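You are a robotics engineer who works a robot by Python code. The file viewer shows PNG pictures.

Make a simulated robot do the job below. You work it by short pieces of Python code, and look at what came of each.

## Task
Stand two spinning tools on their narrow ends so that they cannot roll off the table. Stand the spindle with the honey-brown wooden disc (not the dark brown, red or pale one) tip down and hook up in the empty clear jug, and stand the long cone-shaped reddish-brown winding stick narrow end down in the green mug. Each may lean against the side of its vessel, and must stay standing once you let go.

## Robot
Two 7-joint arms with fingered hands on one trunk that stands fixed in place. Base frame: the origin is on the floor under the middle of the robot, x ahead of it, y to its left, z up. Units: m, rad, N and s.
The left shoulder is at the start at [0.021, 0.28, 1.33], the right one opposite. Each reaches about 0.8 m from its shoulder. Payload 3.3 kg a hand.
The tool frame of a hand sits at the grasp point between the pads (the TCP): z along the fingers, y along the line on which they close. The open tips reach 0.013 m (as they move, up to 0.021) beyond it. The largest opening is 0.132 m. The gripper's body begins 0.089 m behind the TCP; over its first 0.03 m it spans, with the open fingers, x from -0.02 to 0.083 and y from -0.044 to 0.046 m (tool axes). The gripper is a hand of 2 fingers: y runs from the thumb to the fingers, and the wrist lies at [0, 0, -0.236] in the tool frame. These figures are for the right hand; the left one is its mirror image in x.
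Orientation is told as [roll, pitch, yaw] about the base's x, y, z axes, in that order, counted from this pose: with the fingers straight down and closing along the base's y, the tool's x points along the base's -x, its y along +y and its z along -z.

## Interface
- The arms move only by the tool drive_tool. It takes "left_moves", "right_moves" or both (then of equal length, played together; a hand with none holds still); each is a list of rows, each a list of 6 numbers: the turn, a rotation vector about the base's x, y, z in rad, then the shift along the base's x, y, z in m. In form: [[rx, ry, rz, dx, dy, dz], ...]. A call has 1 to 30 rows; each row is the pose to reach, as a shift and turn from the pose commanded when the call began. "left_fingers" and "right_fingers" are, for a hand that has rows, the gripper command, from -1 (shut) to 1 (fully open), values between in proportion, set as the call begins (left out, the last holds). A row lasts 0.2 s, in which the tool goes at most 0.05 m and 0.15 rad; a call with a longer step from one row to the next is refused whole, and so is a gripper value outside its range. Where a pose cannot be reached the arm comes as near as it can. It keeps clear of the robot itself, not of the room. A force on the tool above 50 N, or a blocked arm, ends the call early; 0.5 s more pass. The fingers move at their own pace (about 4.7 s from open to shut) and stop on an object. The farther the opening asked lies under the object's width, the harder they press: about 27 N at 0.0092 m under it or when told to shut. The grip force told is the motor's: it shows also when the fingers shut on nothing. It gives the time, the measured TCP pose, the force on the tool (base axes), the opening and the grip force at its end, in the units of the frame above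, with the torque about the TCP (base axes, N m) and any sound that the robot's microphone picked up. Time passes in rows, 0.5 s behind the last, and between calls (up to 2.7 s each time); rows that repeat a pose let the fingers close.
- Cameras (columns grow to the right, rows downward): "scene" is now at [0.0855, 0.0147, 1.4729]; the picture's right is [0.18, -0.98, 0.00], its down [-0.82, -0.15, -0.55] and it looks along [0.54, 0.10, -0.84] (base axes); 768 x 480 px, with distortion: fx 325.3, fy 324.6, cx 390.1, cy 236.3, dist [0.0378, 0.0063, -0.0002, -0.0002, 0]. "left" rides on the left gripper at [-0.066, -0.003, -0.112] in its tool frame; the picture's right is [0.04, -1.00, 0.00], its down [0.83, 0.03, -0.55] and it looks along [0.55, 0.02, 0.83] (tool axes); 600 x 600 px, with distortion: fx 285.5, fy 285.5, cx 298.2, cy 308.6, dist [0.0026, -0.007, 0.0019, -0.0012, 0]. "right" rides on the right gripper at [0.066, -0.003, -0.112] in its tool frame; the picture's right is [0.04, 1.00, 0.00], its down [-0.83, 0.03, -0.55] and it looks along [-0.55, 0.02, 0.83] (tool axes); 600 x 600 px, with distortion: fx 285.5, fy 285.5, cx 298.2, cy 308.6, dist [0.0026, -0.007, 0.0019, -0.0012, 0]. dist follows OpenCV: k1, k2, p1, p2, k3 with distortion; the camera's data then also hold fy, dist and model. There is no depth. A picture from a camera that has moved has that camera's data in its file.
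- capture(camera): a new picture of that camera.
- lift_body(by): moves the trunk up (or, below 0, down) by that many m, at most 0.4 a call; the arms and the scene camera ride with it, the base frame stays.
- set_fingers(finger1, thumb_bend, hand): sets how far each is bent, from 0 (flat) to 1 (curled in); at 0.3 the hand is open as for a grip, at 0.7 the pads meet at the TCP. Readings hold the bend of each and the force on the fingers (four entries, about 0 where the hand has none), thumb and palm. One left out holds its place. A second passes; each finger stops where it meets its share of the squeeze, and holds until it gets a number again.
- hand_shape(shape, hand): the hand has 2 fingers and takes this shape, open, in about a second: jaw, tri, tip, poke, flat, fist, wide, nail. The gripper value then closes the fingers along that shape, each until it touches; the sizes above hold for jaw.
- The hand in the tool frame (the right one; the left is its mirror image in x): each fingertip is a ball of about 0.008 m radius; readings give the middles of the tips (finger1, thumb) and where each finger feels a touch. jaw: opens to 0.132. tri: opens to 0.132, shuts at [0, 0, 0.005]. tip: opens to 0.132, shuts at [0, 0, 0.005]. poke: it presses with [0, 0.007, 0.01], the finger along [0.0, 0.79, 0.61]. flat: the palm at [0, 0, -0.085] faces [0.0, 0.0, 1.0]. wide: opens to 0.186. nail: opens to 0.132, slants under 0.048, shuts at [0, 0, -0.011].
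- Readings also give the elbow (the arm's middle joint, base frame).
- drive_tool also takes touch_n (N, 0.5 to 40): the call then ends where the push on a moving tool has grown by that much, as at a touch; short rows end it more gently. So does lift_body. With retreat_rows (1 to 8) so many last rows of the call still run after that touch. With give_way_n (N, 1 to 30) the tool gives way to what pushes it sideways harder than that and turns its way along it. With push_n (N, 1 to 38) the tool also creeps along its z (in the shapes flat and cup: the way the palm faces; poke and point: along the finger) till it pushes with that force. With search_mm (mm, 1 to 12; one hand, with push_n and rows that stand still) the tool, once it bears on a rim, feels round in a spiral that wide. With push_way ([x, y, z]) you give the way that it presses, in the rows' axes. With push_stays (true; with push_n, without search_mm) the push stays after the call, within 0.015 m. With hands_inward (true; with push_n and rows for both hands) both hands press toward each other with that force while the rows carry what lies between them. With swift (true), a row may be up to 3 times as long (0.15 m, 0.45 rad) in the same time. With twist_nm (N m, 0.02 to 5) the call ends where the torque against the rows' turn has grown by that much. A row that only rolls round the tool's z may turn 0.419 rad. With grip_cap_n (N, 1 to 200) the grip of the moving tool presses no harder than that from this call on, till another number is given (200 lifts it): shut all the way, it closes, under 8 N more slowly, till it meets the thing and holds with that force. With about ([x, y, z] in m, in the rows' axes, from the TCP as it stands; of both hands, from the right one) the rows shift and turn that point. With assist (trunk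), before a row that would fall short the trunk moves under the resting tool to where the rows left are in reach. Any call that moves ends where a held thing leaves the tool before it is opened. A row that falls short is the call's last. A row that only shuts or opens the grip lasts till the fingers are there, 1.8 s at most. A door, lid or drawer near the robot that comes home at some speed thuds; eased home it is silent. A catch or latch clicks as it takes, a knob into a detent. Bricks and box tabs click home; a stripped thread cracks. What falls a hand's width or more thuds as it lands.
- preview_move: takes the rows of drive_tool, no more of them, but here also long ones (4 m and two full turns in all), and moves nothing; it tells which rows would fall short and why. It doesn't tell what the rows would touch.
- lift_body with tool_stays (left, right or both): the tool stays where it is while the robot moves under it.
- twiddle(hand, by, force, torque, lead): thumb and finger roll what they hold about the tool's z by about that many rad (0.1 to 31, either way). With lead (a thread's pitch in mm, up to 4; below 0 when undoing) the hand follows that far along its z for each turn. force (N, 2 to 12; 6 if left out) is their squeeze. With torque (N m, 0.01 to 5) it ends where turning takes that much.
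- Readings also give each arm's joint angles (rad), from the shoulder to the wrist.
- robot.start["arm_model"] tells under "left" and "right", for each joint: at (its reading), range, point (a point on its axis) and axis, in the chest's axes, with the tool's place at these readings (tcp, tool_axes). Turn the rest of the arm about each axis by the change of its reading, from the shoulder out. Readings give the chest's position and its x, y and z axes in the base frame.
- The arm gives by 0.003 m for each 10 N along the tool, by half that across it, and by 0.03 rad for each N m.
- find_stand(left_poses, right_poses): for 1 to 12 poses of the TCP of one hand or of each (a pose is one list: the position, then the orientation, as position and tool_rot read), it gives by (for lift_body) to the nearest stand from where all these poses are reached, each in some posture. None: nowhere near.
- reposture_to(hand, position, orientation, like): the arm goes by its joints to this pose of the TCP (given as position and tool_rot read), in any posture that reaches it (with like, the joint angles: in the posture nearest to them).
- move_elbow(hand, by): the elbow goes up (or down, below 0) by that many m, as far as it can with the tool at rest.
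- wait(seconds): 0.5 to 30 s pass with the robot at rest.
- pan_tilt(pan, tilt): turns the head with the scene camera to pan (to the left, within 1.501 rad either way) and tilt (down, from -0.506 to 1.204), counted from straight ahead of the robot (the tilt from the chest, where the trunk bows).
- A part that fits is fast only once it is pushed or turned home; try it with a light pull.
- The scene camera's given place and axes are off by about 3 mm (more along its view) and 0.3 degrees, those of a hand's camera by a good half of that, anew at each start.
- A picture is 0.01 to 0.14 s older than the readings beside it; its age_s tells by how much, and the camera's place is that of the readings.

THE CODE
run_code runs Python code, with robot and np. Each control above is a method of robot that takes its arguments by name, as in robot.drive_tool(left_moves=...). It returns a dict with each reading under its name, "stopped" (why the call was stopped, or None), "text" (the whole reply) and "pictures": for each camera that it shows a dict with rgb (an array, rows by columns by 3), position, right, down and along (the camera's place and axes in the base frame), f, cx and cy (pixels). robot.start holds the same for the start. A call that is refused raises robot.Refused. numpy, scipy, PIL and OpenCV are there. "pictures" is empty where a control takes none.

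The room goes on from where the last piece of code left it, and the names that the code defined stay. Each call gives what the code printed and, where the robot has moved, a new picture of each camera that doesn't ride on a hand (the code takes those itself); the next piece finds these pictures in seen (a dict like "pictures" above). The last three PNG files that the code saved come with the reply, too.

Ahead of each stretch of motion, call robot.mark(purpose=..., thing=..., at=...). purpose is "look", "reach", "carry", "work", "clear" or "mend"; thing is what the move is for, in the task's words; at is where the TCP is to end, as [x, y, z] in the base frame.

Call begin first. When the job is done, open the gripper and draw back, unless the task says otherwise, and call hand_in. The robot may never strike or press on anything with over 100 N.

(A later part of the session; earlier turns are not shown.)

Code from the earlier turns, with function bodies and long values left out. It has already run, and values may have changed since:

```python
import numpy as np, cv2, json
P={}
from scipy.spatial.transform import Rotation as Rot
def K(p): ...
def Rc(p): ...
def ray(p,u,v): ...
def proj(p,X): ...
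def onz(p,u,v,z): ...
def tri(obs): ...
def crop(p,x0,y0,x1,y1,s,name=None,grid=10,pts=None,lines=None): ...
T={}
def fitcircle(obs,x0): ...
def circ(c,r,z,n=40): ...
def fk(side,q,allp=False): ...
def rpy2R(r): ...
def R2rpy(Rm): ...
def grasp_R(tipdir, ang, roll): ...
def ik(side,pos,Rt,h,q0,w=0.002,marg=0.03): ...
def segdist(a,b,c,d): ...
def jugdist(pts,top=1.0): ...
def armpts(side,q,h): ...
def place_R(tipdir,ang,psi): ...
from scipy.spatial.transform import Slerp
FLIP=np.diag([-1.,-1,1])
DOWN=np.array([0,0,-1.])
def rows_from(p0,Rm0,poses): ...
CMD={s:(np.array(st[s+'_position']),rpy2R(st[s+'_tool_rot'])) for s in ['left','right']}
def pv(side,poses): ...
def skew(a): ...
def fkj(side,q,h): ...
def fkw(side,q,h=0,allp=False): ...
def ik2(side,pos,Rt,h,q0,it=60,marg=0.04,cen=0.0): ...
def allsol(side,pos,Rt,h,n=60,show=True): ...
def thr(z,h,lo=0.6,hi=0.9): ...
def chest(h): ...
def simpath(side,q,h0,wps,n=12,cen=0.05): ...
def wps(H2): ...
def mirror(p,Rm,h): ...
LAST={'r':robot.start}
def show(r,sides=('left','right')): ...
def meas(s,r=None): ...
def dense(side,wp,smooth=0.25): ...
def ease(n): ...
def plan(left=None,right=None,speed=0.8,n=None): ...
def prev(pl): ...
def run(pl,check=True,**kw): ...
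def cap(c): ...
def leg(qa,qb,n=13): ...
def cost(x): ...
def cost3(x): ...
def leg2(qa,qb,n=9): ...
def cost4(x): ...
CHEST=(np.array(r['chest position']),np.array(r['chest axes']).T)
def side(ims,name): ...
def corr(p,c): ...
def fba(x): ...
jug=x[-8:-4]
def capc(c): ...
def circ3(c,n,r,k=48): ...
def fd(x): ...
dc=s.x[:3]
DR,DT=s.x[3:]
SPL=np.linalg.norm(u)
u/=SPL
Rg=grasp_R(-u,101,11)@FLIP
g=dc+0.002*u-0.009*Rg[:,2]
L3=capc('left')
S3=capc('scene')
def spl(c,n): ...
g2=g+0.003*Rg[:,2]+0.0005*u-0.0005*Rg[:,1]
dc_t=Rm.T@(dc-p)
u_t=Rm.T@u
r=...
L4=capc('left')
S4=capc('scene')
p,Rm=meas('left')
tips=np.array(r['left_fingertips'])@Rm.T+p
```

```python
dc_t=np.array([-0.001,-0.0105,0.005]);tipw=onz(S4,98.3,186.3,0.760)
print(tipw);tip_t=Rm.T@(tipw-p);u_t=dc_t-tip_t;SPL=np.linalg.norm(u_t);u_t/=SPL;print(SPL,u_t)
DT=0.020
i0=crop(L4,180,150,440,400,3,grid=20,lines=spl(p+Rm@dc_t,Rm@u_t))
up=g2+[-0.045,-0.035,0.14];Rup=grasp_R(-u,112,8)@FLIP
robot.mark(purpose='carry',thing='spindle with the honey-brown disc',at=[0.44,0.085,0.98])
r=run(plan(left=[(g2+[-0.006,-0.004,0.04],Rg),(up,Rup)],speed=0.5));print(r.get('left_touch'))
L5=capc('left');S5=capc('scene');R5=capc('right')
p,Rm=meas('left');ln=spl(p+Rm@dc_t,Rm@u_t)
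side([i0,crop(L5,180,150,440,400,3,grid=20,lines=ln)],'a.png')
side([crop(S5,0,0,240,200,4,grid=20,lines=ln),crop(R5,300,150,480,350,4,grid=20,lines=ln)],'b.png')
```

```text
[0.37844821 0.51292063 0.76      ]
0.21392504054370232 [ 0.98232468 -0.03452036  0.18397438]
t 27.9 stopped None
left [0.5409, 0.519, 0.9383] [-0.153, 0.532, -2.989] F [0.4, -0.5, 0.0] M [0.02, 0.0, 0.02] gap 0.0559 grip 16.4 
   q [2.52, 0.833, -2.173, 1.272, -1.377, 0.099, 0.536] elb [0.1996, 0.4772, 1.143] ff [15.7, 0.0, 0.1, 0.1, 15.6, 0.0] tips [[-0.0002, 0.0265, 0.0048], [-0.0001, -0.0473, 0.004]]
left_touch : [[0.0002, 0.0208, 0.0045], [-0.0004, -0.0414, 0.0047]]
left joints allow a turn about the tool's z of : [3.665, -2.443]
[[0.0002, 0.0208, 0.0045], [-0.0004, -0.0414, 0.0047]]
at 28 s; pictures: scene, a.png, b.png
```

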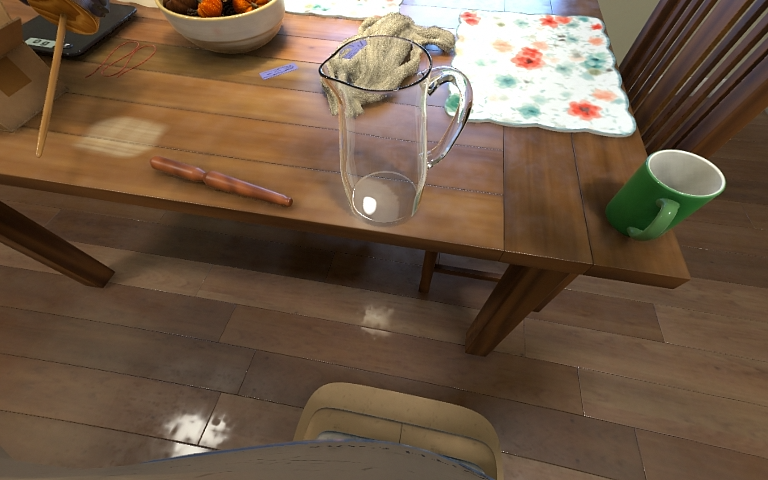

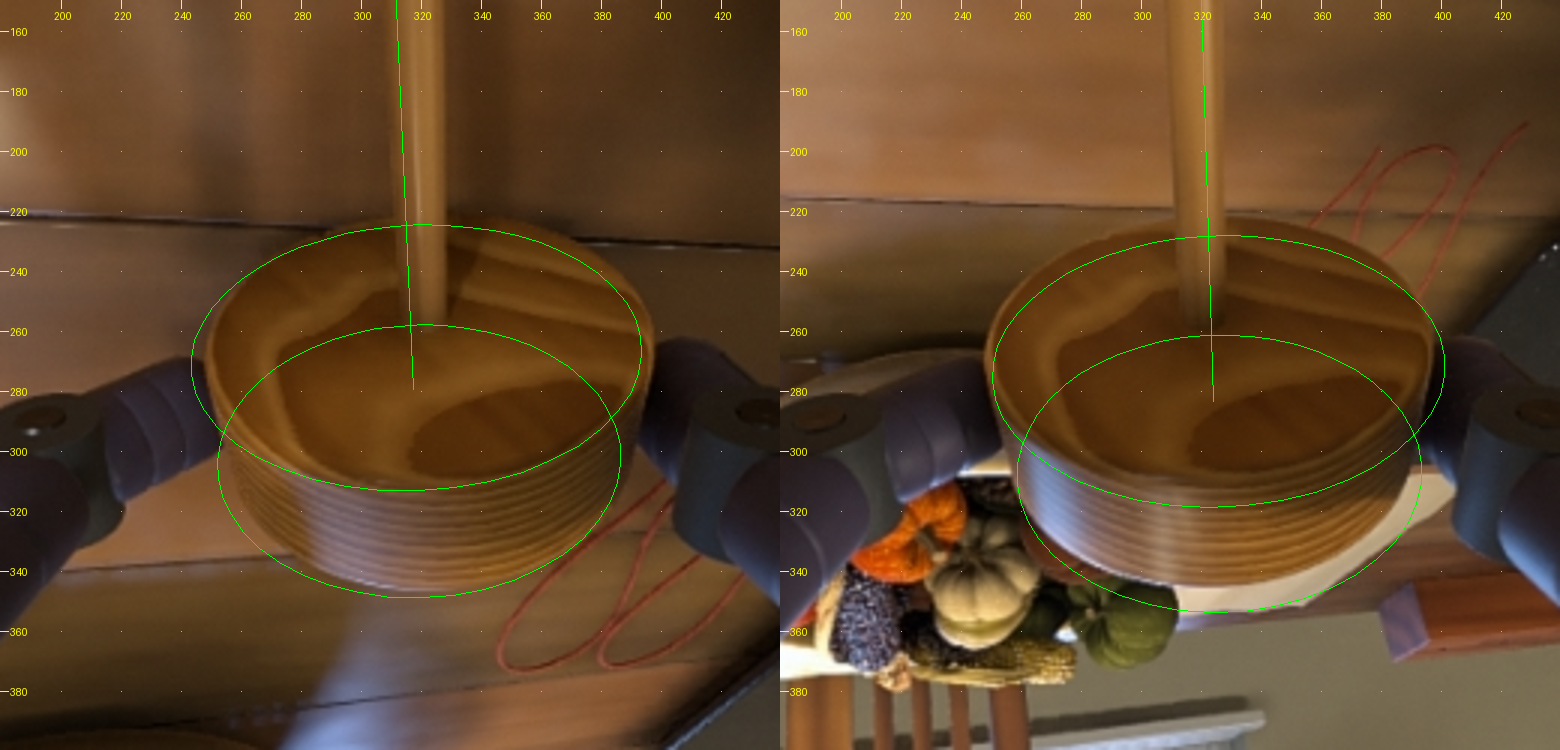

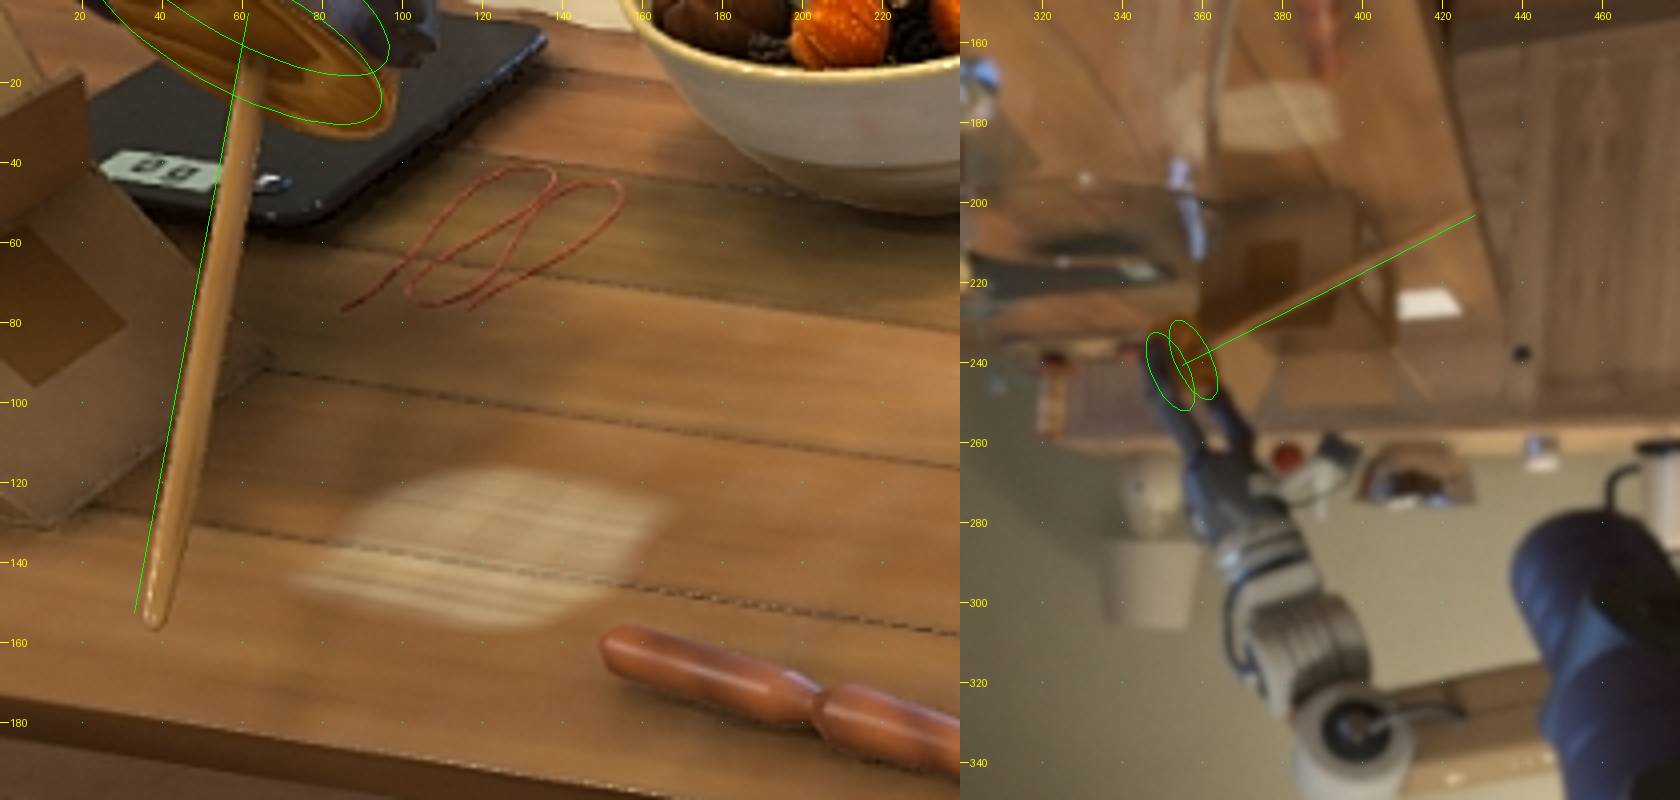

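```python
CT={}
for s_,c_ in (('left',P['left']),('right',P['right'])):
    p_,R_=meas(s_,robot.start);CT[s_]=(R_.T@(np.array(c_['position'])-p_),Rc(c_)@R_)
def toolnow(s):
    c=cap(s);M=Rc(c).T@CT[s][1];M=Rot.from_matrix(M).as_matrix();return np.array(c['position'])-M@CT[s][0],M
def frame(a,b):
    a=a/np.linalg.norm(a);b=b-a*(a@b);b/=np.linalg.norm(b);return np.c_[a,b,np.cross(a,b)]
def hd(psi): return np.array([np.cos(np.radians(psi)),np.sin(np.radians(psi)),0])
def hold_R(ax_t,ax_w,psi): return frame(ax_w,hd(psi))@frame(ax_t,np.array([0,0,1.])).T
psi=-66;lean=np.radians(8);uw=np.cos(lean)*np.array([0,0,1.])+np.sin(lean)*hd(psi)
Rj=hold_R(u_t,uw,psi);print(Rj.round(3))
disc_f=np.r_[jug[:2],0.765+SPL*np.cos(lean)]+0.002*hd(psi)
pj=disc_f-Rj@dc_t
over=pj+0.016*hd(psi)+[0,0,0.235]
print('final',pj,'over',over,'tip over',over+Rj@tip_t)
mid=np.array([0.48,0.26,1.215]);Rmid=Slerp([0,1],Rot.from_matrix([Rup,Rj]))(0.72).as_matrix()
pl=plan(left=[(mid,Rmid),(over,Rj)],speed=0.65)
print(len(pl['left']),prev(pl))
cl=[]
for p_,R_ in pl['left']:
    t_=p_+R_@tip_t;cl.append(jugdist(t_[None],0.969));print(p_.round(3),t_.round(3),round(cl[-1],3))
if min(cl)>0.025:
    robot.mark(purpose='carry',thing='spindle with the honey-brown disc into the clear jug',at=pj.tolist())
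    r=run(pl)
    L6=capc('left');S6=capc('scene');R6=capc('right')
    p,Rm=toolnow('left');print(p,R2rpy(Rm));ln=spl(p+Rm@dc_t,Rm@u_t)+[circ(jug,jug[3],jug[2])]
    side([crop(L6,180,150,440,400,3,grid=20,lines=ln[:3]),crop(S6,300,0,480,240,4,grid=20,lines=[np.array([p+Rm@tip_t,p+Rm@(tip_t+0.03*u_t)]),ln[3]])],'a.png')
    crop(R6,200,0,520,560,2,'b.png',grid=20,lines=ln)
```

```text
[[-0.051 -0.912  0.406]
 [ 0.027 -0.408 -0.913]
 [ 0.998 -0.035  0.045]]
final [0.42657365 0.07979108 0.97724618] over [0.43308144 0.06517435 1.21224618] tip over [0.43263345 0.0920662  1.        ]
22 every row is in reach
left fingertips at the last pose, as now bent (base frame): [[0.412, 0.049, 1.211], [0.478, 0.079, 1.213]]
[0.539 0.516 0.943] [0.343 0.487 0.863] 0.361
[0.537 0.504 0.956] [0.342 0.482 0.87 ] 0.357
[0.532 0.485 0.976] [0.341 0.473 0.881] 0.349
[0.528 0.466 0.996] [0.342 0.464 0.891] 0.34
[0.523 0.447 1.017] [0.343 0.454 0.902] 0.33
[0.519 0.427 1.037] [0.346 0.444 0.912] 0.319
[0.514 0.408 1.058] [0.35  0.432 0.923] 0.307
[0.51  0.389 1.078] [0.355 0.42  0.934] 0.293
[0.505 0.37  1.098] [0.361 0.406 0.945] 0.279
[0.501 0.351 1.119] [0.367 0.392 0.957] 0.263
[0.497 0.331 1.139] [0.375 0.376 0.969] 0.246
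[0.492 0.312 1.16 ] [0.383 0.359 0.982] 0.229
[0.487 0.292 1.179] [0.391 0.341 0.994] 0.21
[0.482 0.269 1.195] [0.399 0.318 1.004] 0.188
[0.476 0.242 1.206] [0.407 0.29  1.01 ] 0.161
[0.468 0.212 1.213] [0.413 0.258 1.011] 0.13
[0.461 0.181 1.214] [0.418 0.225 1.009] 0.098
[0.454 0.151 1.213] [0.422 0.191 1.006] 0.067
[0.446 0.12  1.213] [0.426 0.156 1.003] 0.04
[0.439 0.09  1.213] [0.43  0.121 1.001] 0.032
[0.435 0.071 1.212] [0.432 0.099 1.   ] 0.031
[0.433 0.065 1.212] [0.433 0.092 1.   ] 0.031
t 32.9 stopped None
left [0.4335, 0.063, 1.2113] [-2.551, 1.513, -0.563] F [-0.4, -0.1, -1.5] M [0.02, -0.01, 0.03] gap 0.0559 grip 15.9 
   q [2.229, 0.927, -1.4, 1.983, -0.312, 0.141, 0.504] elb [0.2114, 0.4936, 1.1044] ff [15.9, 0.0, 0.0, 0.1, 15.7, 0.0] tips [[-0.0002, 0.0265, 0.0048], [-0.0001, -0.0473, 0.004]]
left_touch : [[0.0003, 0.0212, 0.0048], [-0.0004, -0.0413, 0.0053]]
left joints allow a turn about the tool's z of : [3.665, -2.618]
[0.43537824 0.06423773 1.20996054] [-2.60426478  1.50841571 -0.61343426]
at 33 s; pictures: scene, a.png, b.png
```

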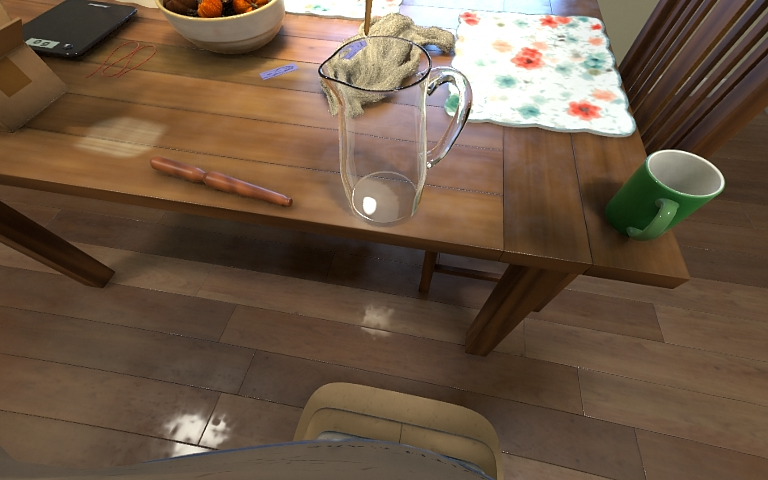

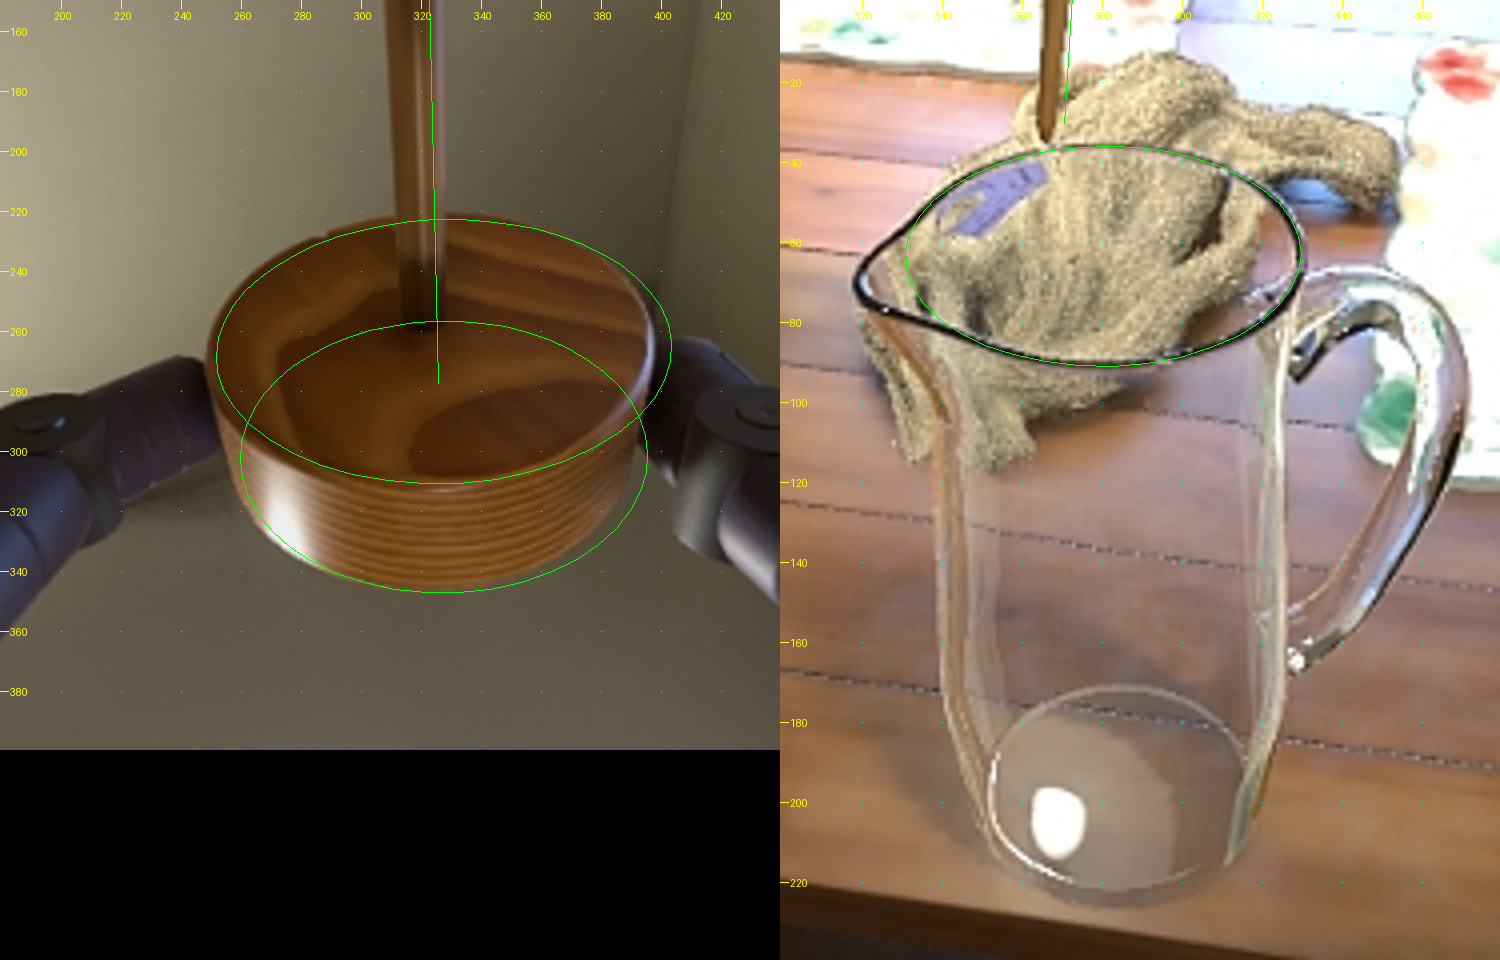

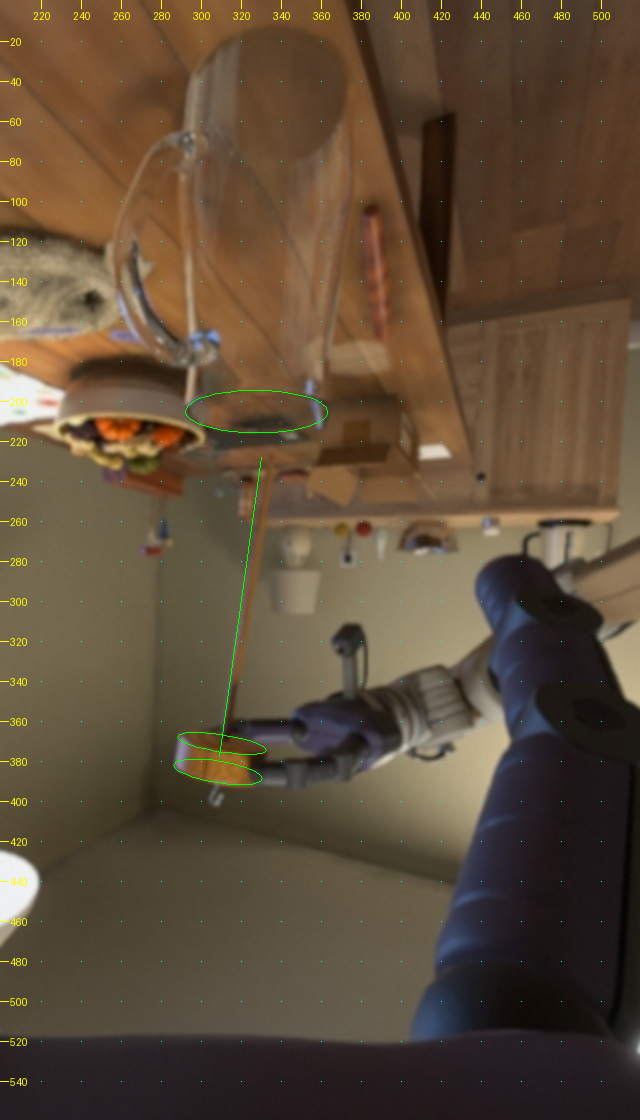

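```python
tw,e=tri([(S6,365.7,35.3),(R6,335,227)]);print(tw,e,tw[:2]-jug[:2])
p,Rm=meas('left');print('model tip',p+Rm@tip_t)
tip_t=Rm.T@(tw-p);u_t=dc_t-tip_t;print(np.linalg.norm(u_t));u_t/=np.linalg.norm(u_t);print(u_t)
Rj=hold_R(u_t,uw,psi);pj=disc_f-Rj@dc_t;print(pj,pj+Rj@tip_t,Rj[:,2])
robot.mark(purpose='carry',thing='spindle with the honey-brown disc into the clear jug',at=pj.tolist())
r=run(plan(left=[(pj+[0,0,0.022],Rj)],speed=0.4))
S7=capc('scene');R7=capc('right')
p,Rm=meas('left');ln=spl(p+Rm@dc_t,Rm@u_t)+[circ(jug,jug[3],jug[2])]
side([crop(S7,240,0,480,240,4,grid=20),crop(S7,300,0,480,240,4,grid=20,lines=ln)],'a.png')
side([crop(R7,270,130,430,270,6,grid=20).rotate(180),crop(R7,270,130,430,270,6,grid=20,lines=ln).rotate(180)],'b.png')
```

```text
[0.42945159 0.0927116  0.99538645] [[0.0, 0.2], [-0.1, 0.1]] [-0.00797021  0.01140022]
model tip [0.43277844 0.08913861 0.99896049]
0.21814429409128322
[ 0.97843152 -0.04166525  0.20232588]
[0.42656897 0.07979079 0.97707406] [0.42588682 0.10721937 0.76082181] [ 0.40590117 -0.91166896  0.0640621 ]
t 36.1 stopped None
left [0.426, 0.0762, 0.9974] [-2.577, 1.499, -0.593] F [0.3, -0.2, -0.8] M [-0.02, -0.01, 0.01] gap 0.0559 grip 16.2 
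   q [1.677, 1.119, -1.639, 2.285, 0.119, 0.0, -0.099] elb [0.1999, 0.531, 0.9964] ff [15.9, 0.0, 0.0, 0.0, 15.7, 0.0] tips [[-0.0002, 0.0265, 0.0048], [-0.0001, -0.0473, 0.004]]
left_touch : [[0.0, 0.0205, 0.0046], [-0.0003, -0.0417, 0.0046]]
left joints allow a turn about the tool's z of : [2.793, -2.967]
at 36 s; pictures: scene, a.png, b.png
```

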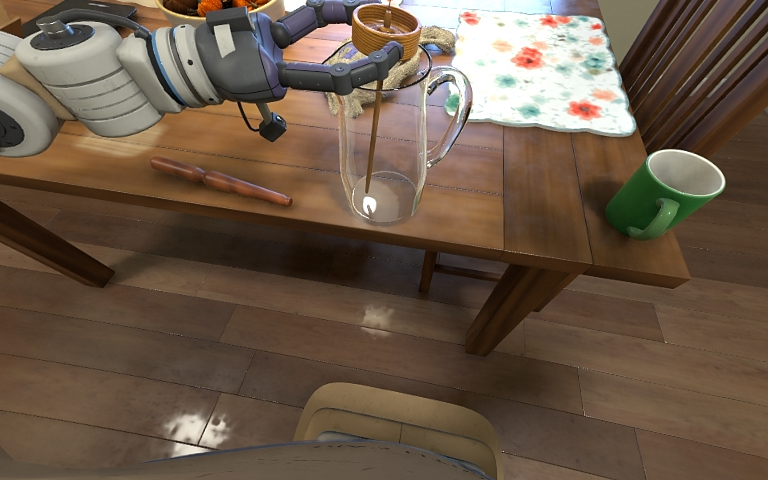

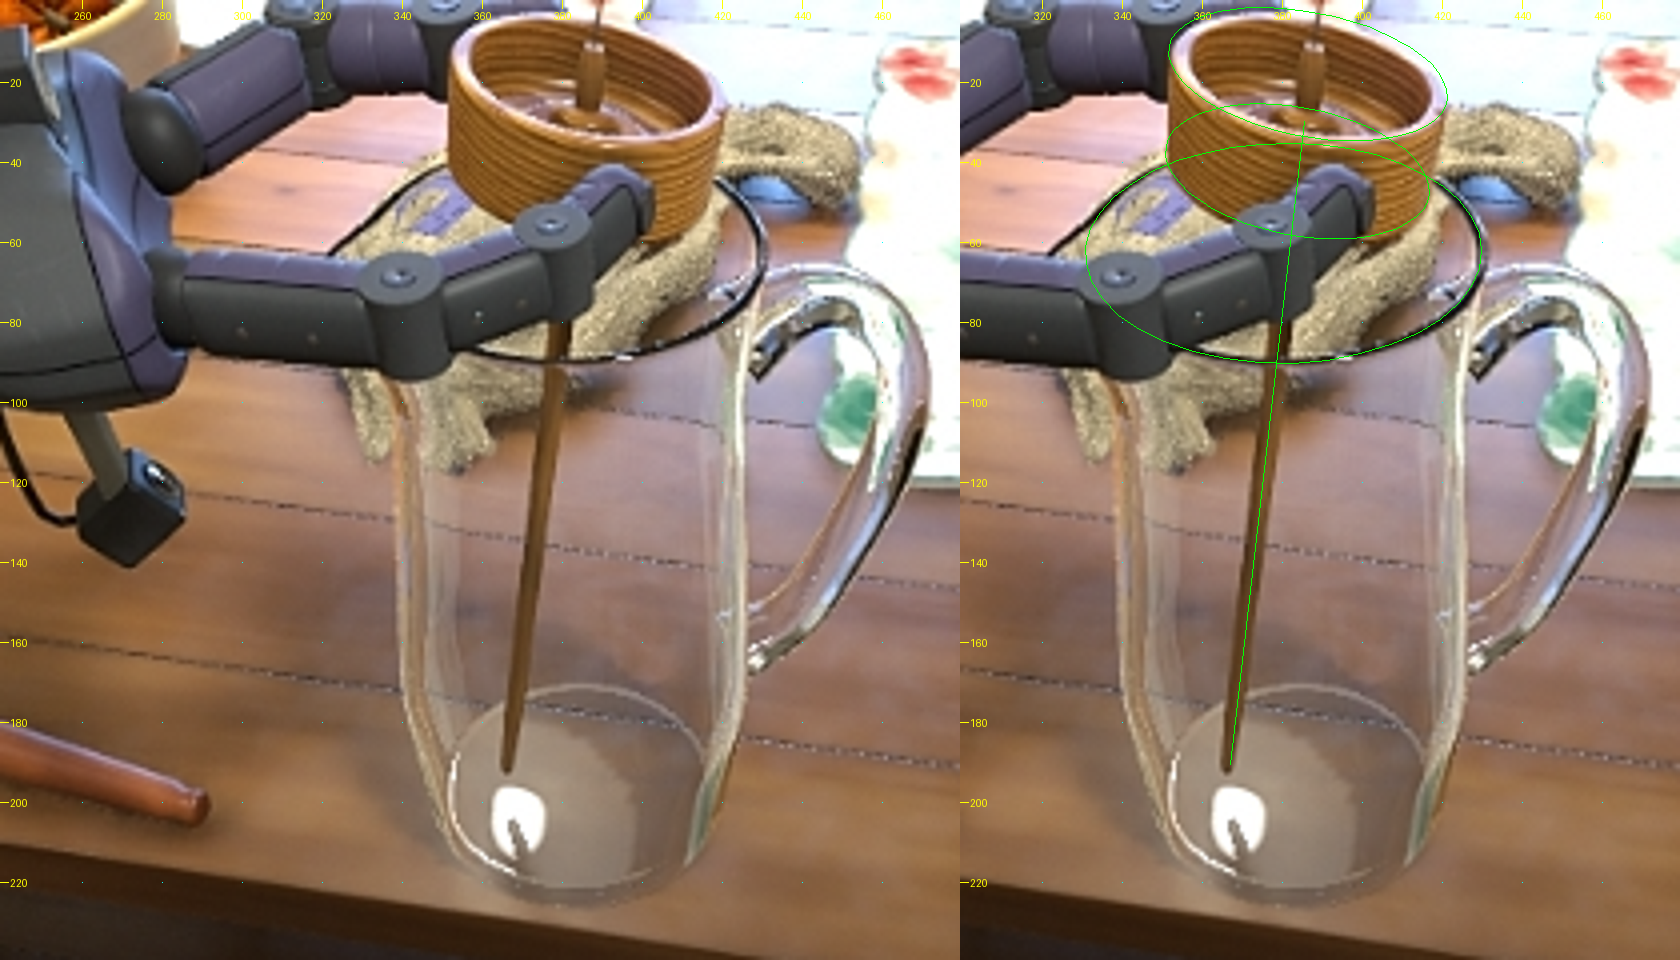

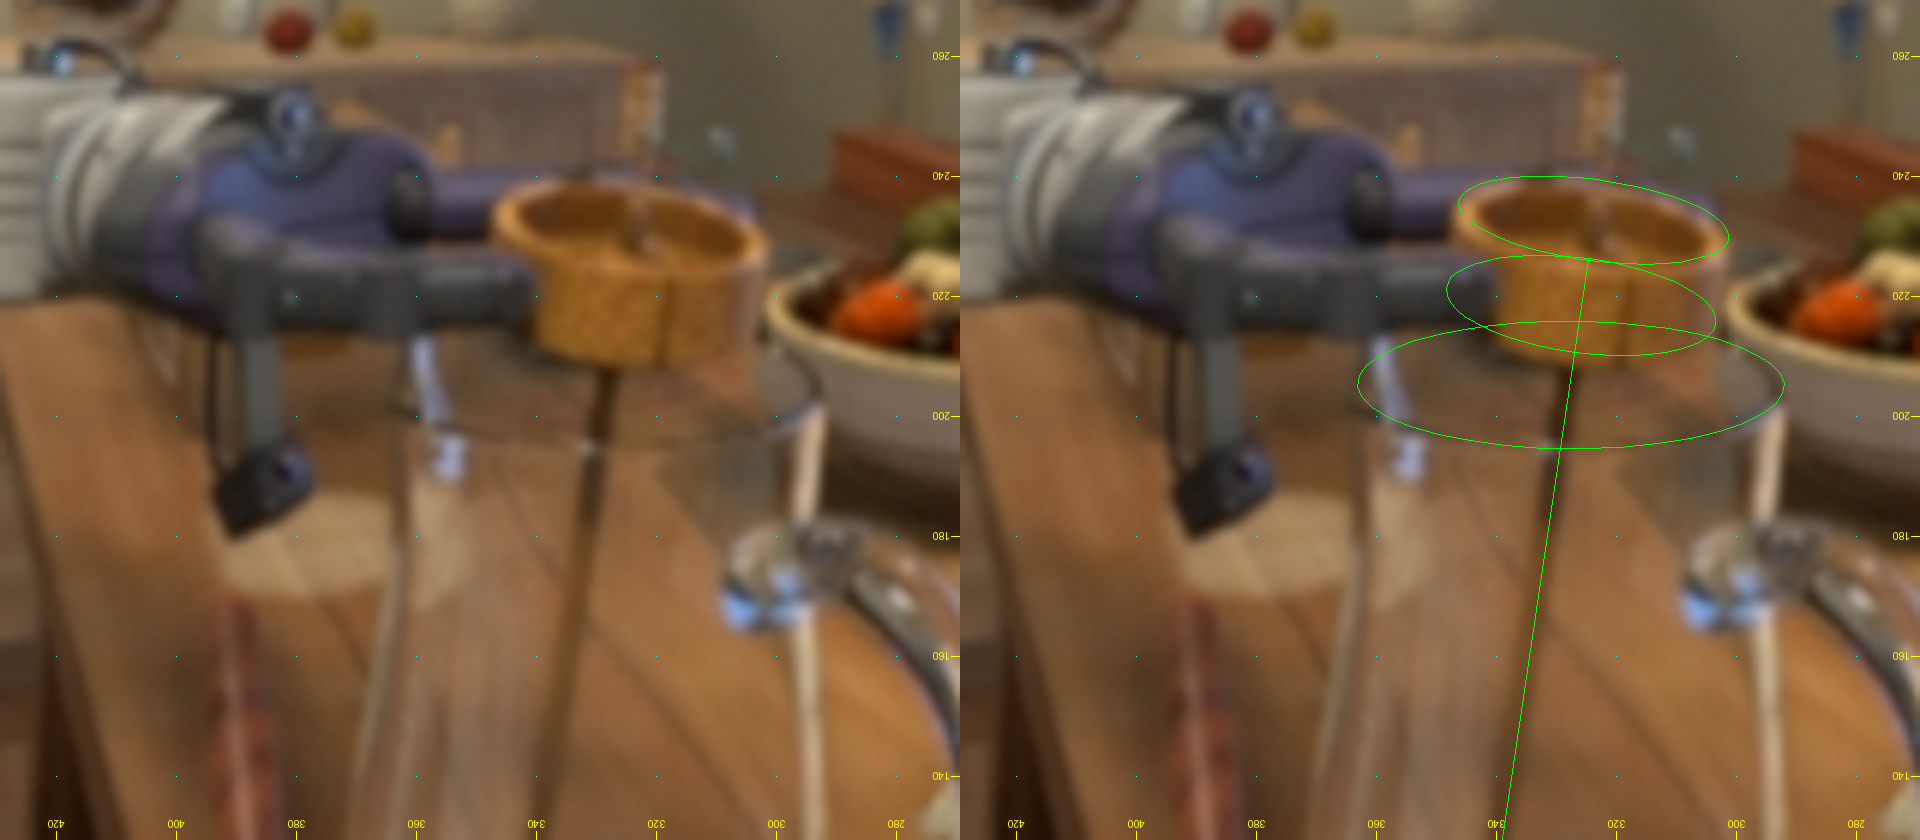

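```python
p0,Rj=CMD['left']
dz=np.cumsum([0.003,0.003,0.002,0.002]+[0.001]*11)
r=run({'left':[(p0-[0,0,d],Rj) for d in dz]},touch_n=2.0)
S8=capc('scene');R8=capc('right');L8=capc('left')
p,Rm=meas('left');print('tip',p+Rm@tip_t)
side([crop(S8,280,0,480,240,4,grid=20),crop(L8,180,150,440,400,3,grid=20)],'a.png')
crop(R8,270,10,430,270,5,grid=20).rotate(180).save('b.png')
```

```text
t 38.9 stopped stopped in row 11 (left hand): the force on the tool changed by as much as was asked; the commanded pose now lies on the row's line, as far along as the tool got
left [0.4273, 0.0787, 0.9827] [-2.579, 1.501, -0.597] F [0.8, -0.1, 1.7] M [0.01, -0.06, -0.01] gap 0.0559 grip 16.3 
   q [1.67, 1.114, -1.7, 2.279, 0.168, 0.007, -0.145] elb [0.1995, 0.527, 0.9904] ff [15.9, 0.0, 0.0, 0.0, 15.7, 0.0] tips [[-0.0002, 0.0265, 0.0048], [-0.0001, -0.0473, 0.004]]
left_touch : [[-0.0002, 0.0201, 0.0047], [0.0006, -0.0416, 0.0049]]
left joints allow a turn about the tool's z of : [2.793, -3.142]
stopped in row 11 (left hand) : the force on the tool changed by as much as was asked; the commanded pose now lies on the row's line, as far along as the tool got
tip [0.42538334 0.10668644 0.76652665]
at 39 s; pictures: scene, a.png, b.png
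```

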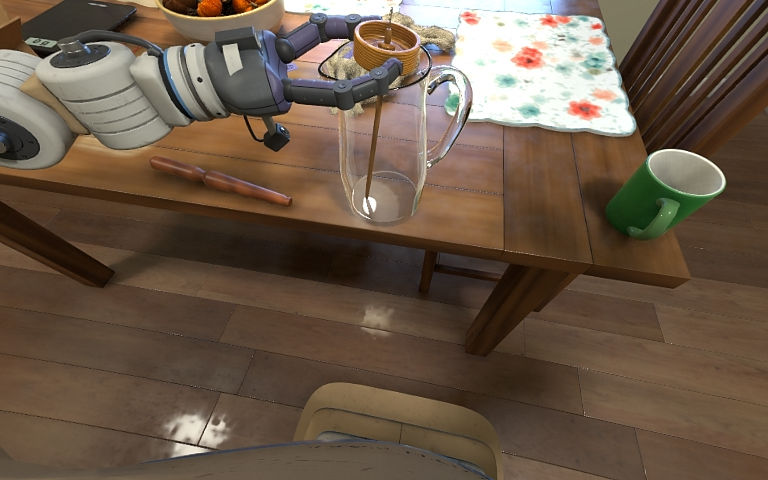

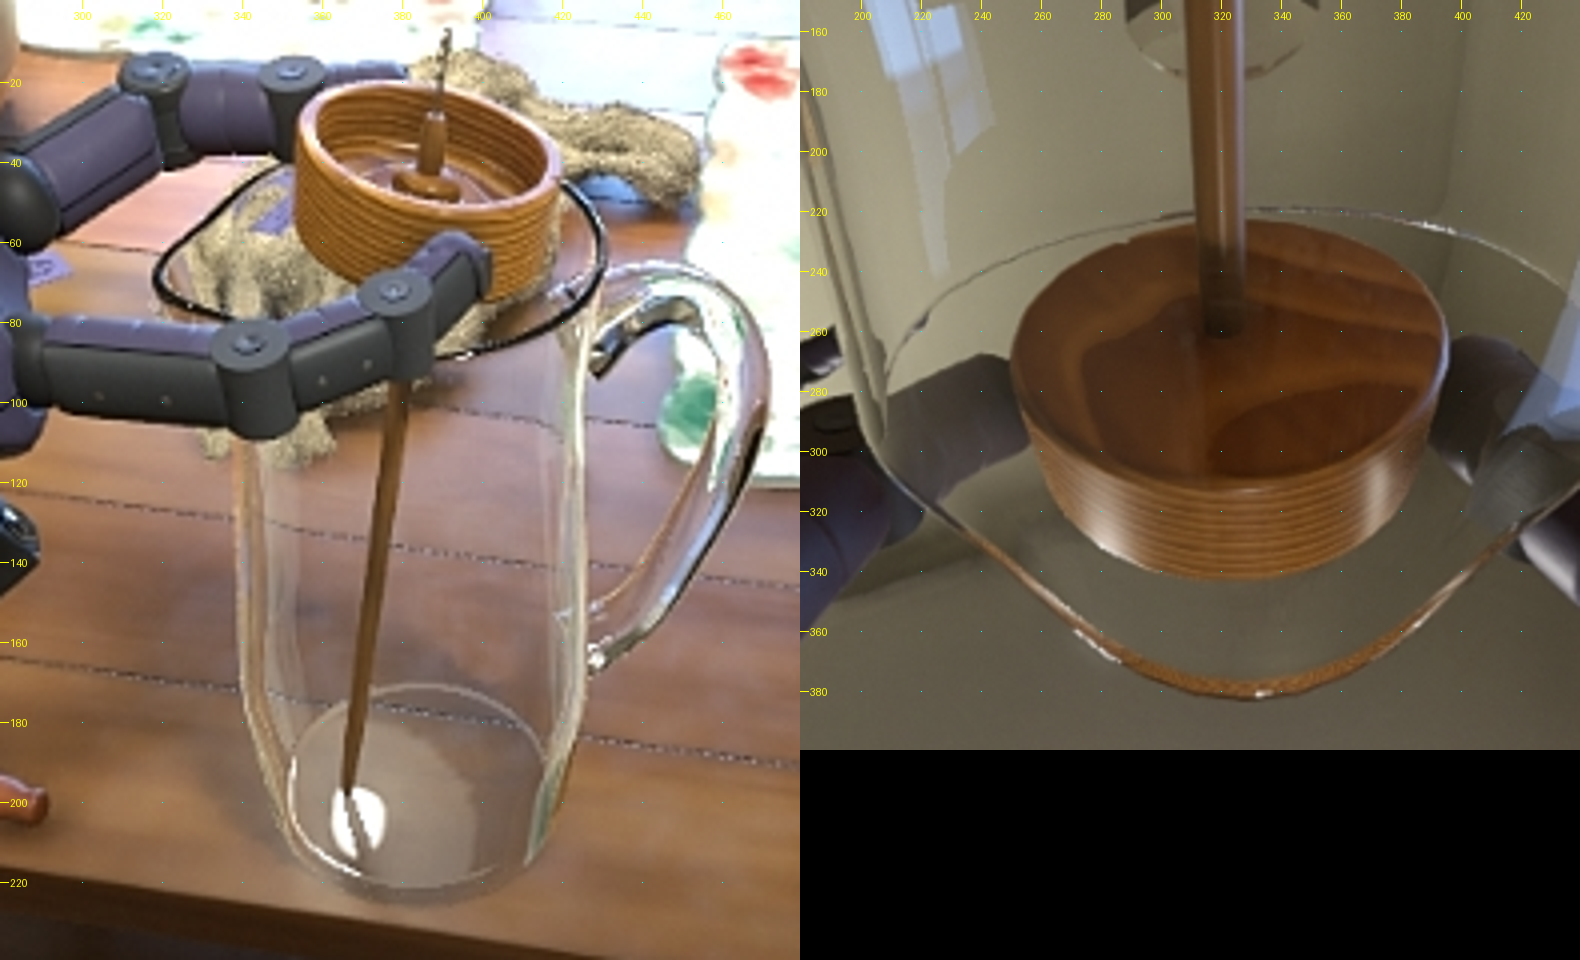

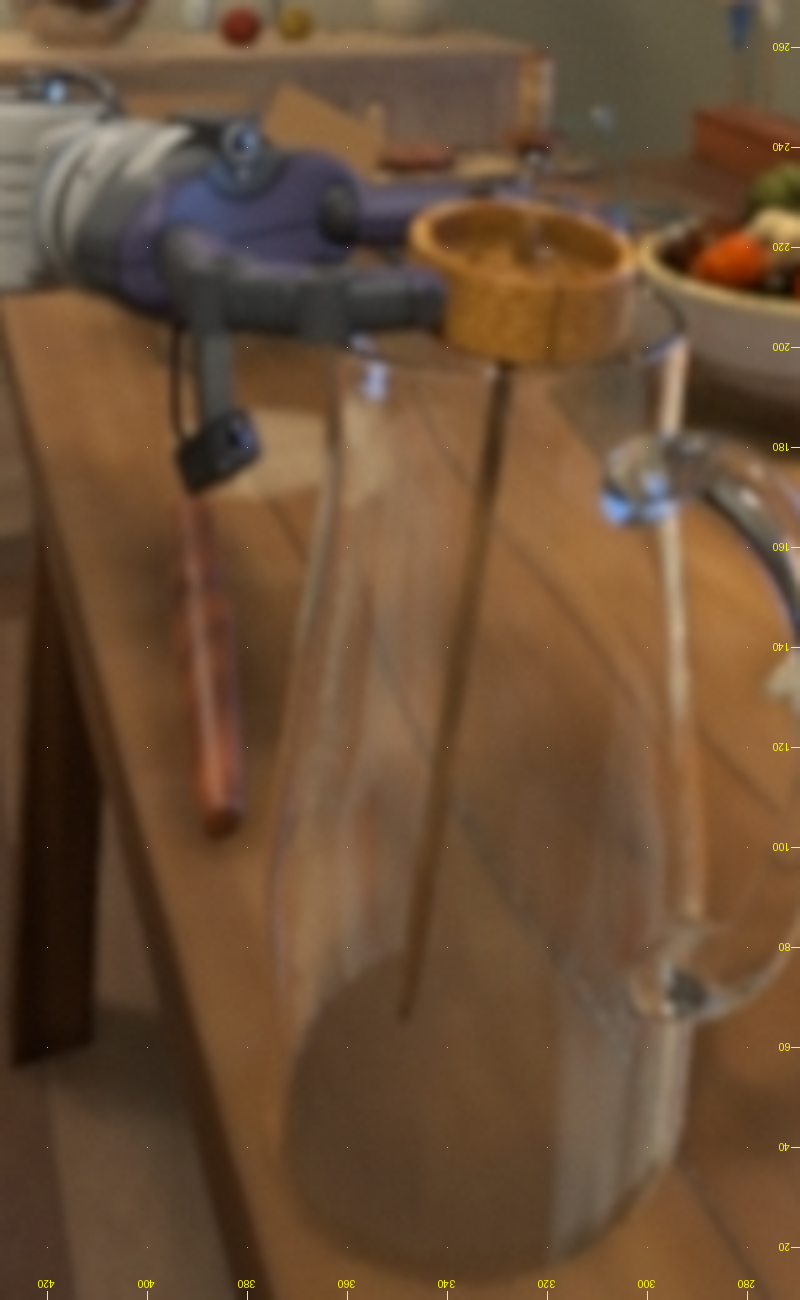

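```python
p,Rm=meas('left');CMD['left']=(np.r_[p0[:2],p[2]],Rj)
robot.mark(purpose='clear',thing='spindle with the honey-brown disc',at=(p-0.08*hd(psi)+[0,0,0.02]).tolist())
r=run({'left':[CMD['left']]},check=False,left_fingers=0.45)
S9=capc('scene');R9=capc('right')
side([crop(S9,280,0,480,240,4,grid=20),crop(R9,270,10,430,270,4,grid=20).rotate(180)],'a.png')
```

```text
t 40.2 stopped None
left [0.4273, 0.0788, 0.9824] [-2.58, 1.498, -0.599] F [0.3, 0.5, 0.3] M [0.0, 0.0, 0.0] gap 0.0979 grip 0.0 
   q [1.67, 1.114, -1.7, 2.279, 0.168, 0.007, -0.145] elb [0.1995, 0.527, 0.9904] ff [0.1, 0.0, 0.1, 0.1, 0.1, 0.0] tips [[0.0004, 0.0564, 0.0053], [0.0, -0.0573, 0.0051]]
left_mean force : [0.04, -0.2, 0.63]
right_mean force : [0.07, -0.1, 0.06]
left joints allow a turn about the tool's z of : [2.793, -3.142]
at 40 s; pictures: scene, a.png
```

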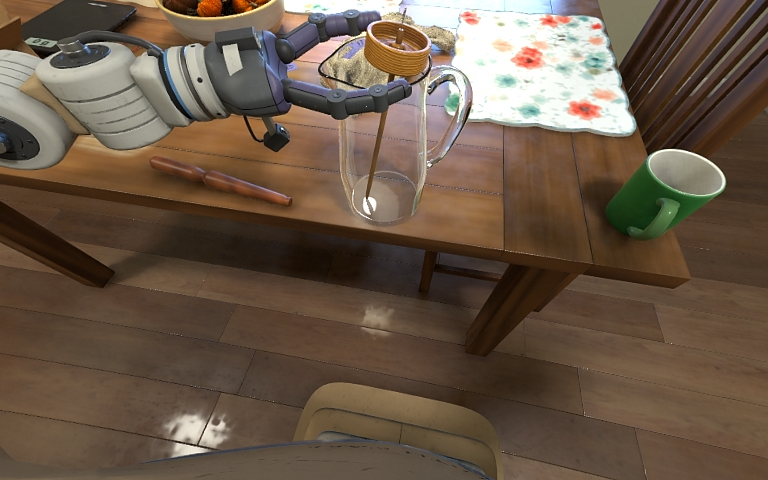

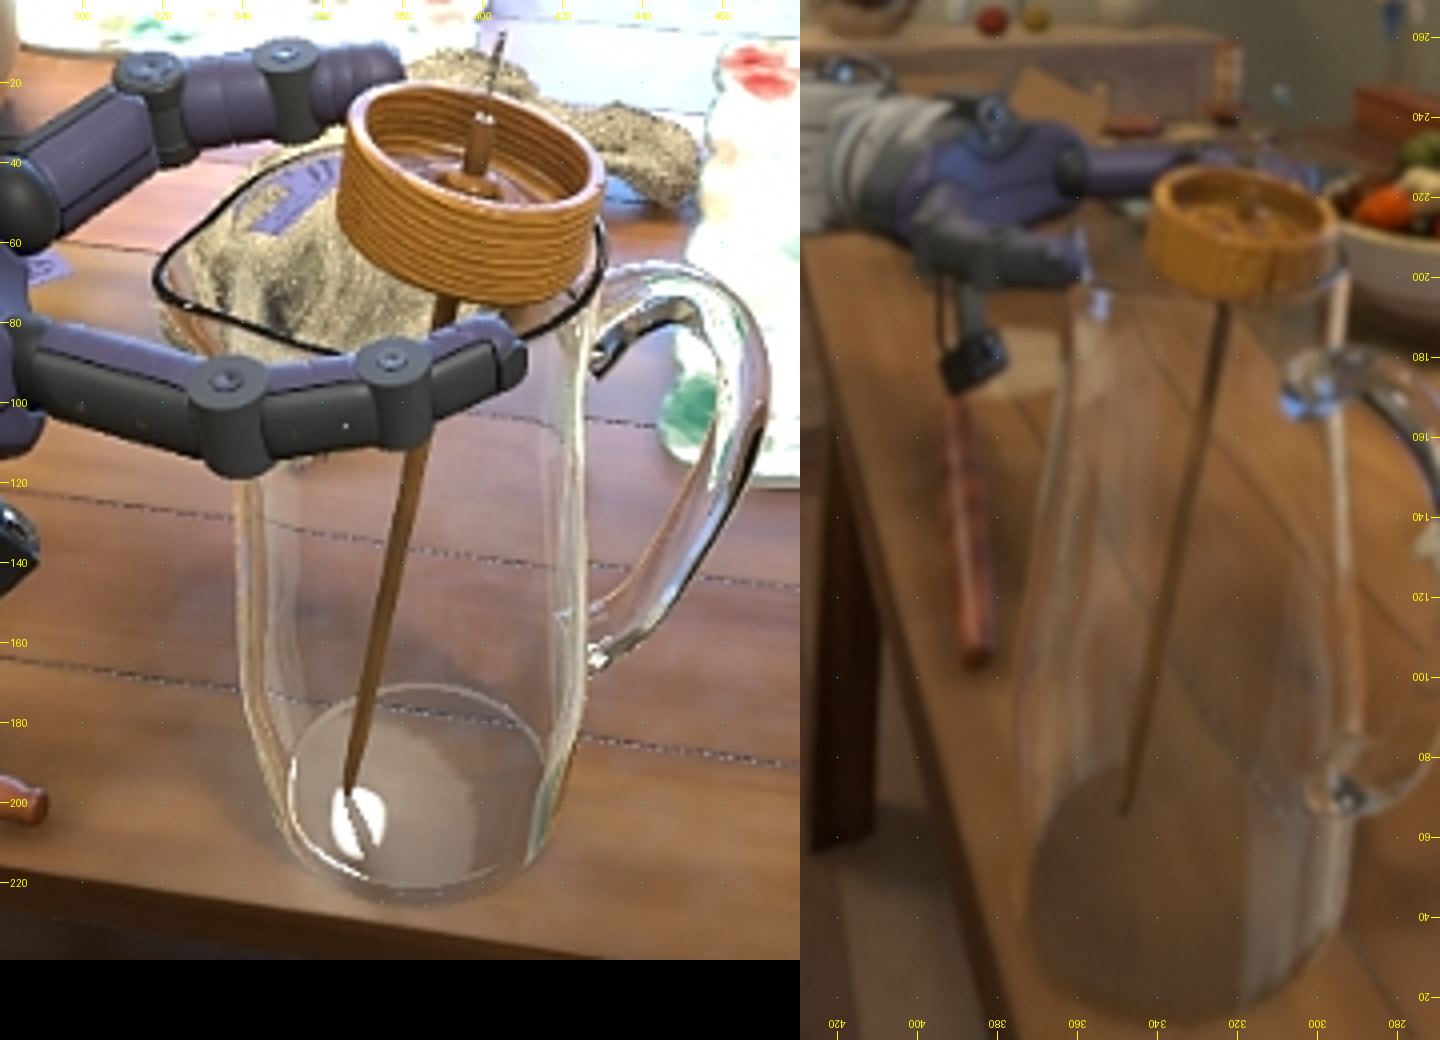

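```python
us=T['st_tip']-T['st_fat'];STL=np.linalg.norm(us);us/=STL;sg=T['st_tip']-0.118*us;print(STL,us,sg)
pb,_=CMD['left'];back=pb-0.085*hd(psi)+[0,0,0.025]
qn=np.array(LAST['r']['left_joint angles']);qr=np.array(LAST['r']['right_joint angles'])
def chest(h): return CHEST
hp=np.array([0.41,-0.05,1.12])
for nm,F in (('plain',np.eye(3)),('flip',FLIP)):
    Rs=grasp_R(us,88,0)@F;Rh=place_R(DOWN,88,-65)@F
    w=[('back',back,Rj,0),('pre',sg+[0,0,0.09],Rs,0),('g',sg+[0,0,0.004],Rs,0),('up',sg+[0,0,0.1],Rs,0),
       ('up2',np.array([0.42,0.25,1.15]),Slerp([0,1],Rot.from_matrix([Rs,Rh]))(0.75).as_matrix(),0),('hand',hp,Rh,0)]
    print(nm,pv('left',[(a[1],a[2]) for a in w])['text']);simpath('left',qn,0,w)
```

```text
0.2396283220886262 [-0.13133966 -0.99066349 -0.03654794] [0.41363661 0.33176081 0.77177907]
plain every row is in reach
left fingertips at the last pose, as now bent (base frame): [[0.463, -0.032, 1.12], [0.361, -0.08, 1.12]]
   back turn 0.01 err 0.0 0.0 [ 1.57  1.46 -1.5   2.35  0.08  0.26 -0.07] elb [0.11 0.56 1.  ] jug 0.044
   pre turn 1.7 err 0.0 0.0 [ 2.49  0.64 -2.2   1.69 -1.42  0.6  -0.81] elb [0.23 0.43 1.17] jug 0.135
   g turn 0.0 err 0.0 0.0 [ 2.28  0.72 -2.17  1.79 -1.29  0.38 -0.71] elb [0.25 0.45 1.12] jug 0.195
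   up turn 0.0 err 0.0 0.0 [ 2.53  0.62 -2.24  1.68 -1.4   0.64 -0.82] elb [0.22 0.43 1.18] jug 0.196
   up2 turn 2.05 err 0.0 0.0 [ 2.55  1.31 -1.39  2.12 -0.98  0.31 -2.11] elb [0.11 0.55 1.08] jug 0.184
   hand turn 0.68 err 0.0 0.0 [ 2.02  0.62 -1.33  2.15 -0.43 -0.32 -2.64] elb [0.28 0.43 1.09] jug 0.126
flip left hand would fall short: row 2, 3, 4, 5 (row 2: joint 4 at its end (1 is at the shoulder); short by 0.203 m and 2.496 rad; another posture of the arm reaches the last pose; with assist the robot looks for a place from which the rows are in reach)
left fingertips at the last pose, as now bent (base frame): [[0.362, -0.08, 1.12], [0.464, -0.032, 1.12]]
   back turn 0.01 err 0.0 0.0 [ 1.57  1.46 -1.5   2.35  0.08  0.26 -0.07] elb [0.11 0.56 1.  ] jug 0.044
   pre turn 2.8 err 0.0516 0.0 [ 2.52  0.63 -2.25  1.7  -1.37  0.62  2.35] elb [0.23 0.43 1.17] jug 0.135
   g turn 0.0 err 0.0 0.0 [ 2.26  0.72 -2.14  1.79 -1.31  0.37  2.43] elb [0.25 0.45 1.11] jug 0.195
   up turn 0.0 err 0.0 0.0 [ 2.52  0.63 -2.21  1.67 -1.42  0.63  2.32] elb [0.23 0.43 1.17] jug 0.196
   up2 turn 2.05 err 0.0 0.0 [ 2.54  1.31 -1.39  2.12 -0.98  0.31  1.03] elb [0.11 0.55 1.08] jug 0.184
   hand turn 0.68 err 0.0 0.0 [ 2.    0.62 -1.29  2.15 -0.45 -0.32  0.49] elb [0.28 0.42 1.08] jug 0.126
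at 40 s; pictures: scene
```

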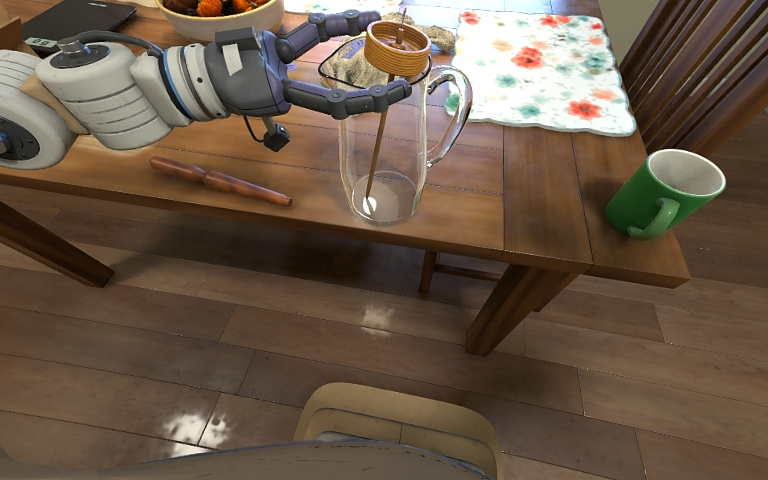

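```python
Rs=grasp_R(us,88,0);pres=sg-0.075*Rs[:,2]
pl=plan(left=[(back,Rj),(pres,Rs)],speed=0.7);print(len(pl['left']));print(np.array([a[0] for a in pl['left'][:7]]).round(3))
robot.mark(purpose='reach',thing='reddish-brown winding stick',at=(sg+[0,0,0.004]).tolist())
r=run(pl,left_fingers=-0.2)
L10=capc('left');S10=capc('scene');R10=capc('right')
p,Rm=meas('left');tips=np.array(r['left_fingertips'])@Rm.T+p
pp=np.vstack([tips,T['st_tip'],T['st_neck'],T['st_fat'],sg])
crop(L10,150,0,450,520,3,'a.png',grid=20,pts=pp);crop(S10,100,60,320,230,6,'b.png',pts=pp)
```

```text
21
[[0.424 0.086 0.985]
 [0.416 0.104 0.99 ]
 [0.403 0.134 0.999]
 [0.394 0.164 1.   ]
 [0.394 0.176 0.99 ]
 [0.396 0.187 0.981]
 [0.397 0.197 0.971]]
t 44.7 stopped None
left [0.4137, 0.3295, 0.8471] [0.001, 0.002, 1.438] F [-0.3, 1.2, 1.4] M [-0.01, 0.01, 0.0] gap 0.0523 grip 0.1 
   q [2.539, 0.623, -2.299, 1.754, -1.293, 0.616, -0.735] elb [0.2247, 0.4321, 1.1726] ff [0.0, 0.1, 0.0, 0.1, 0.0, 0.0] tips [[0.0002, 0.0336, 0.0057], [-0.0007, -0.0351, 0.0057]]
left joints allow a turn about the tool's z of : [2.269, -3.665]
at 45 s; pictures: scene, a.png, b.png
```

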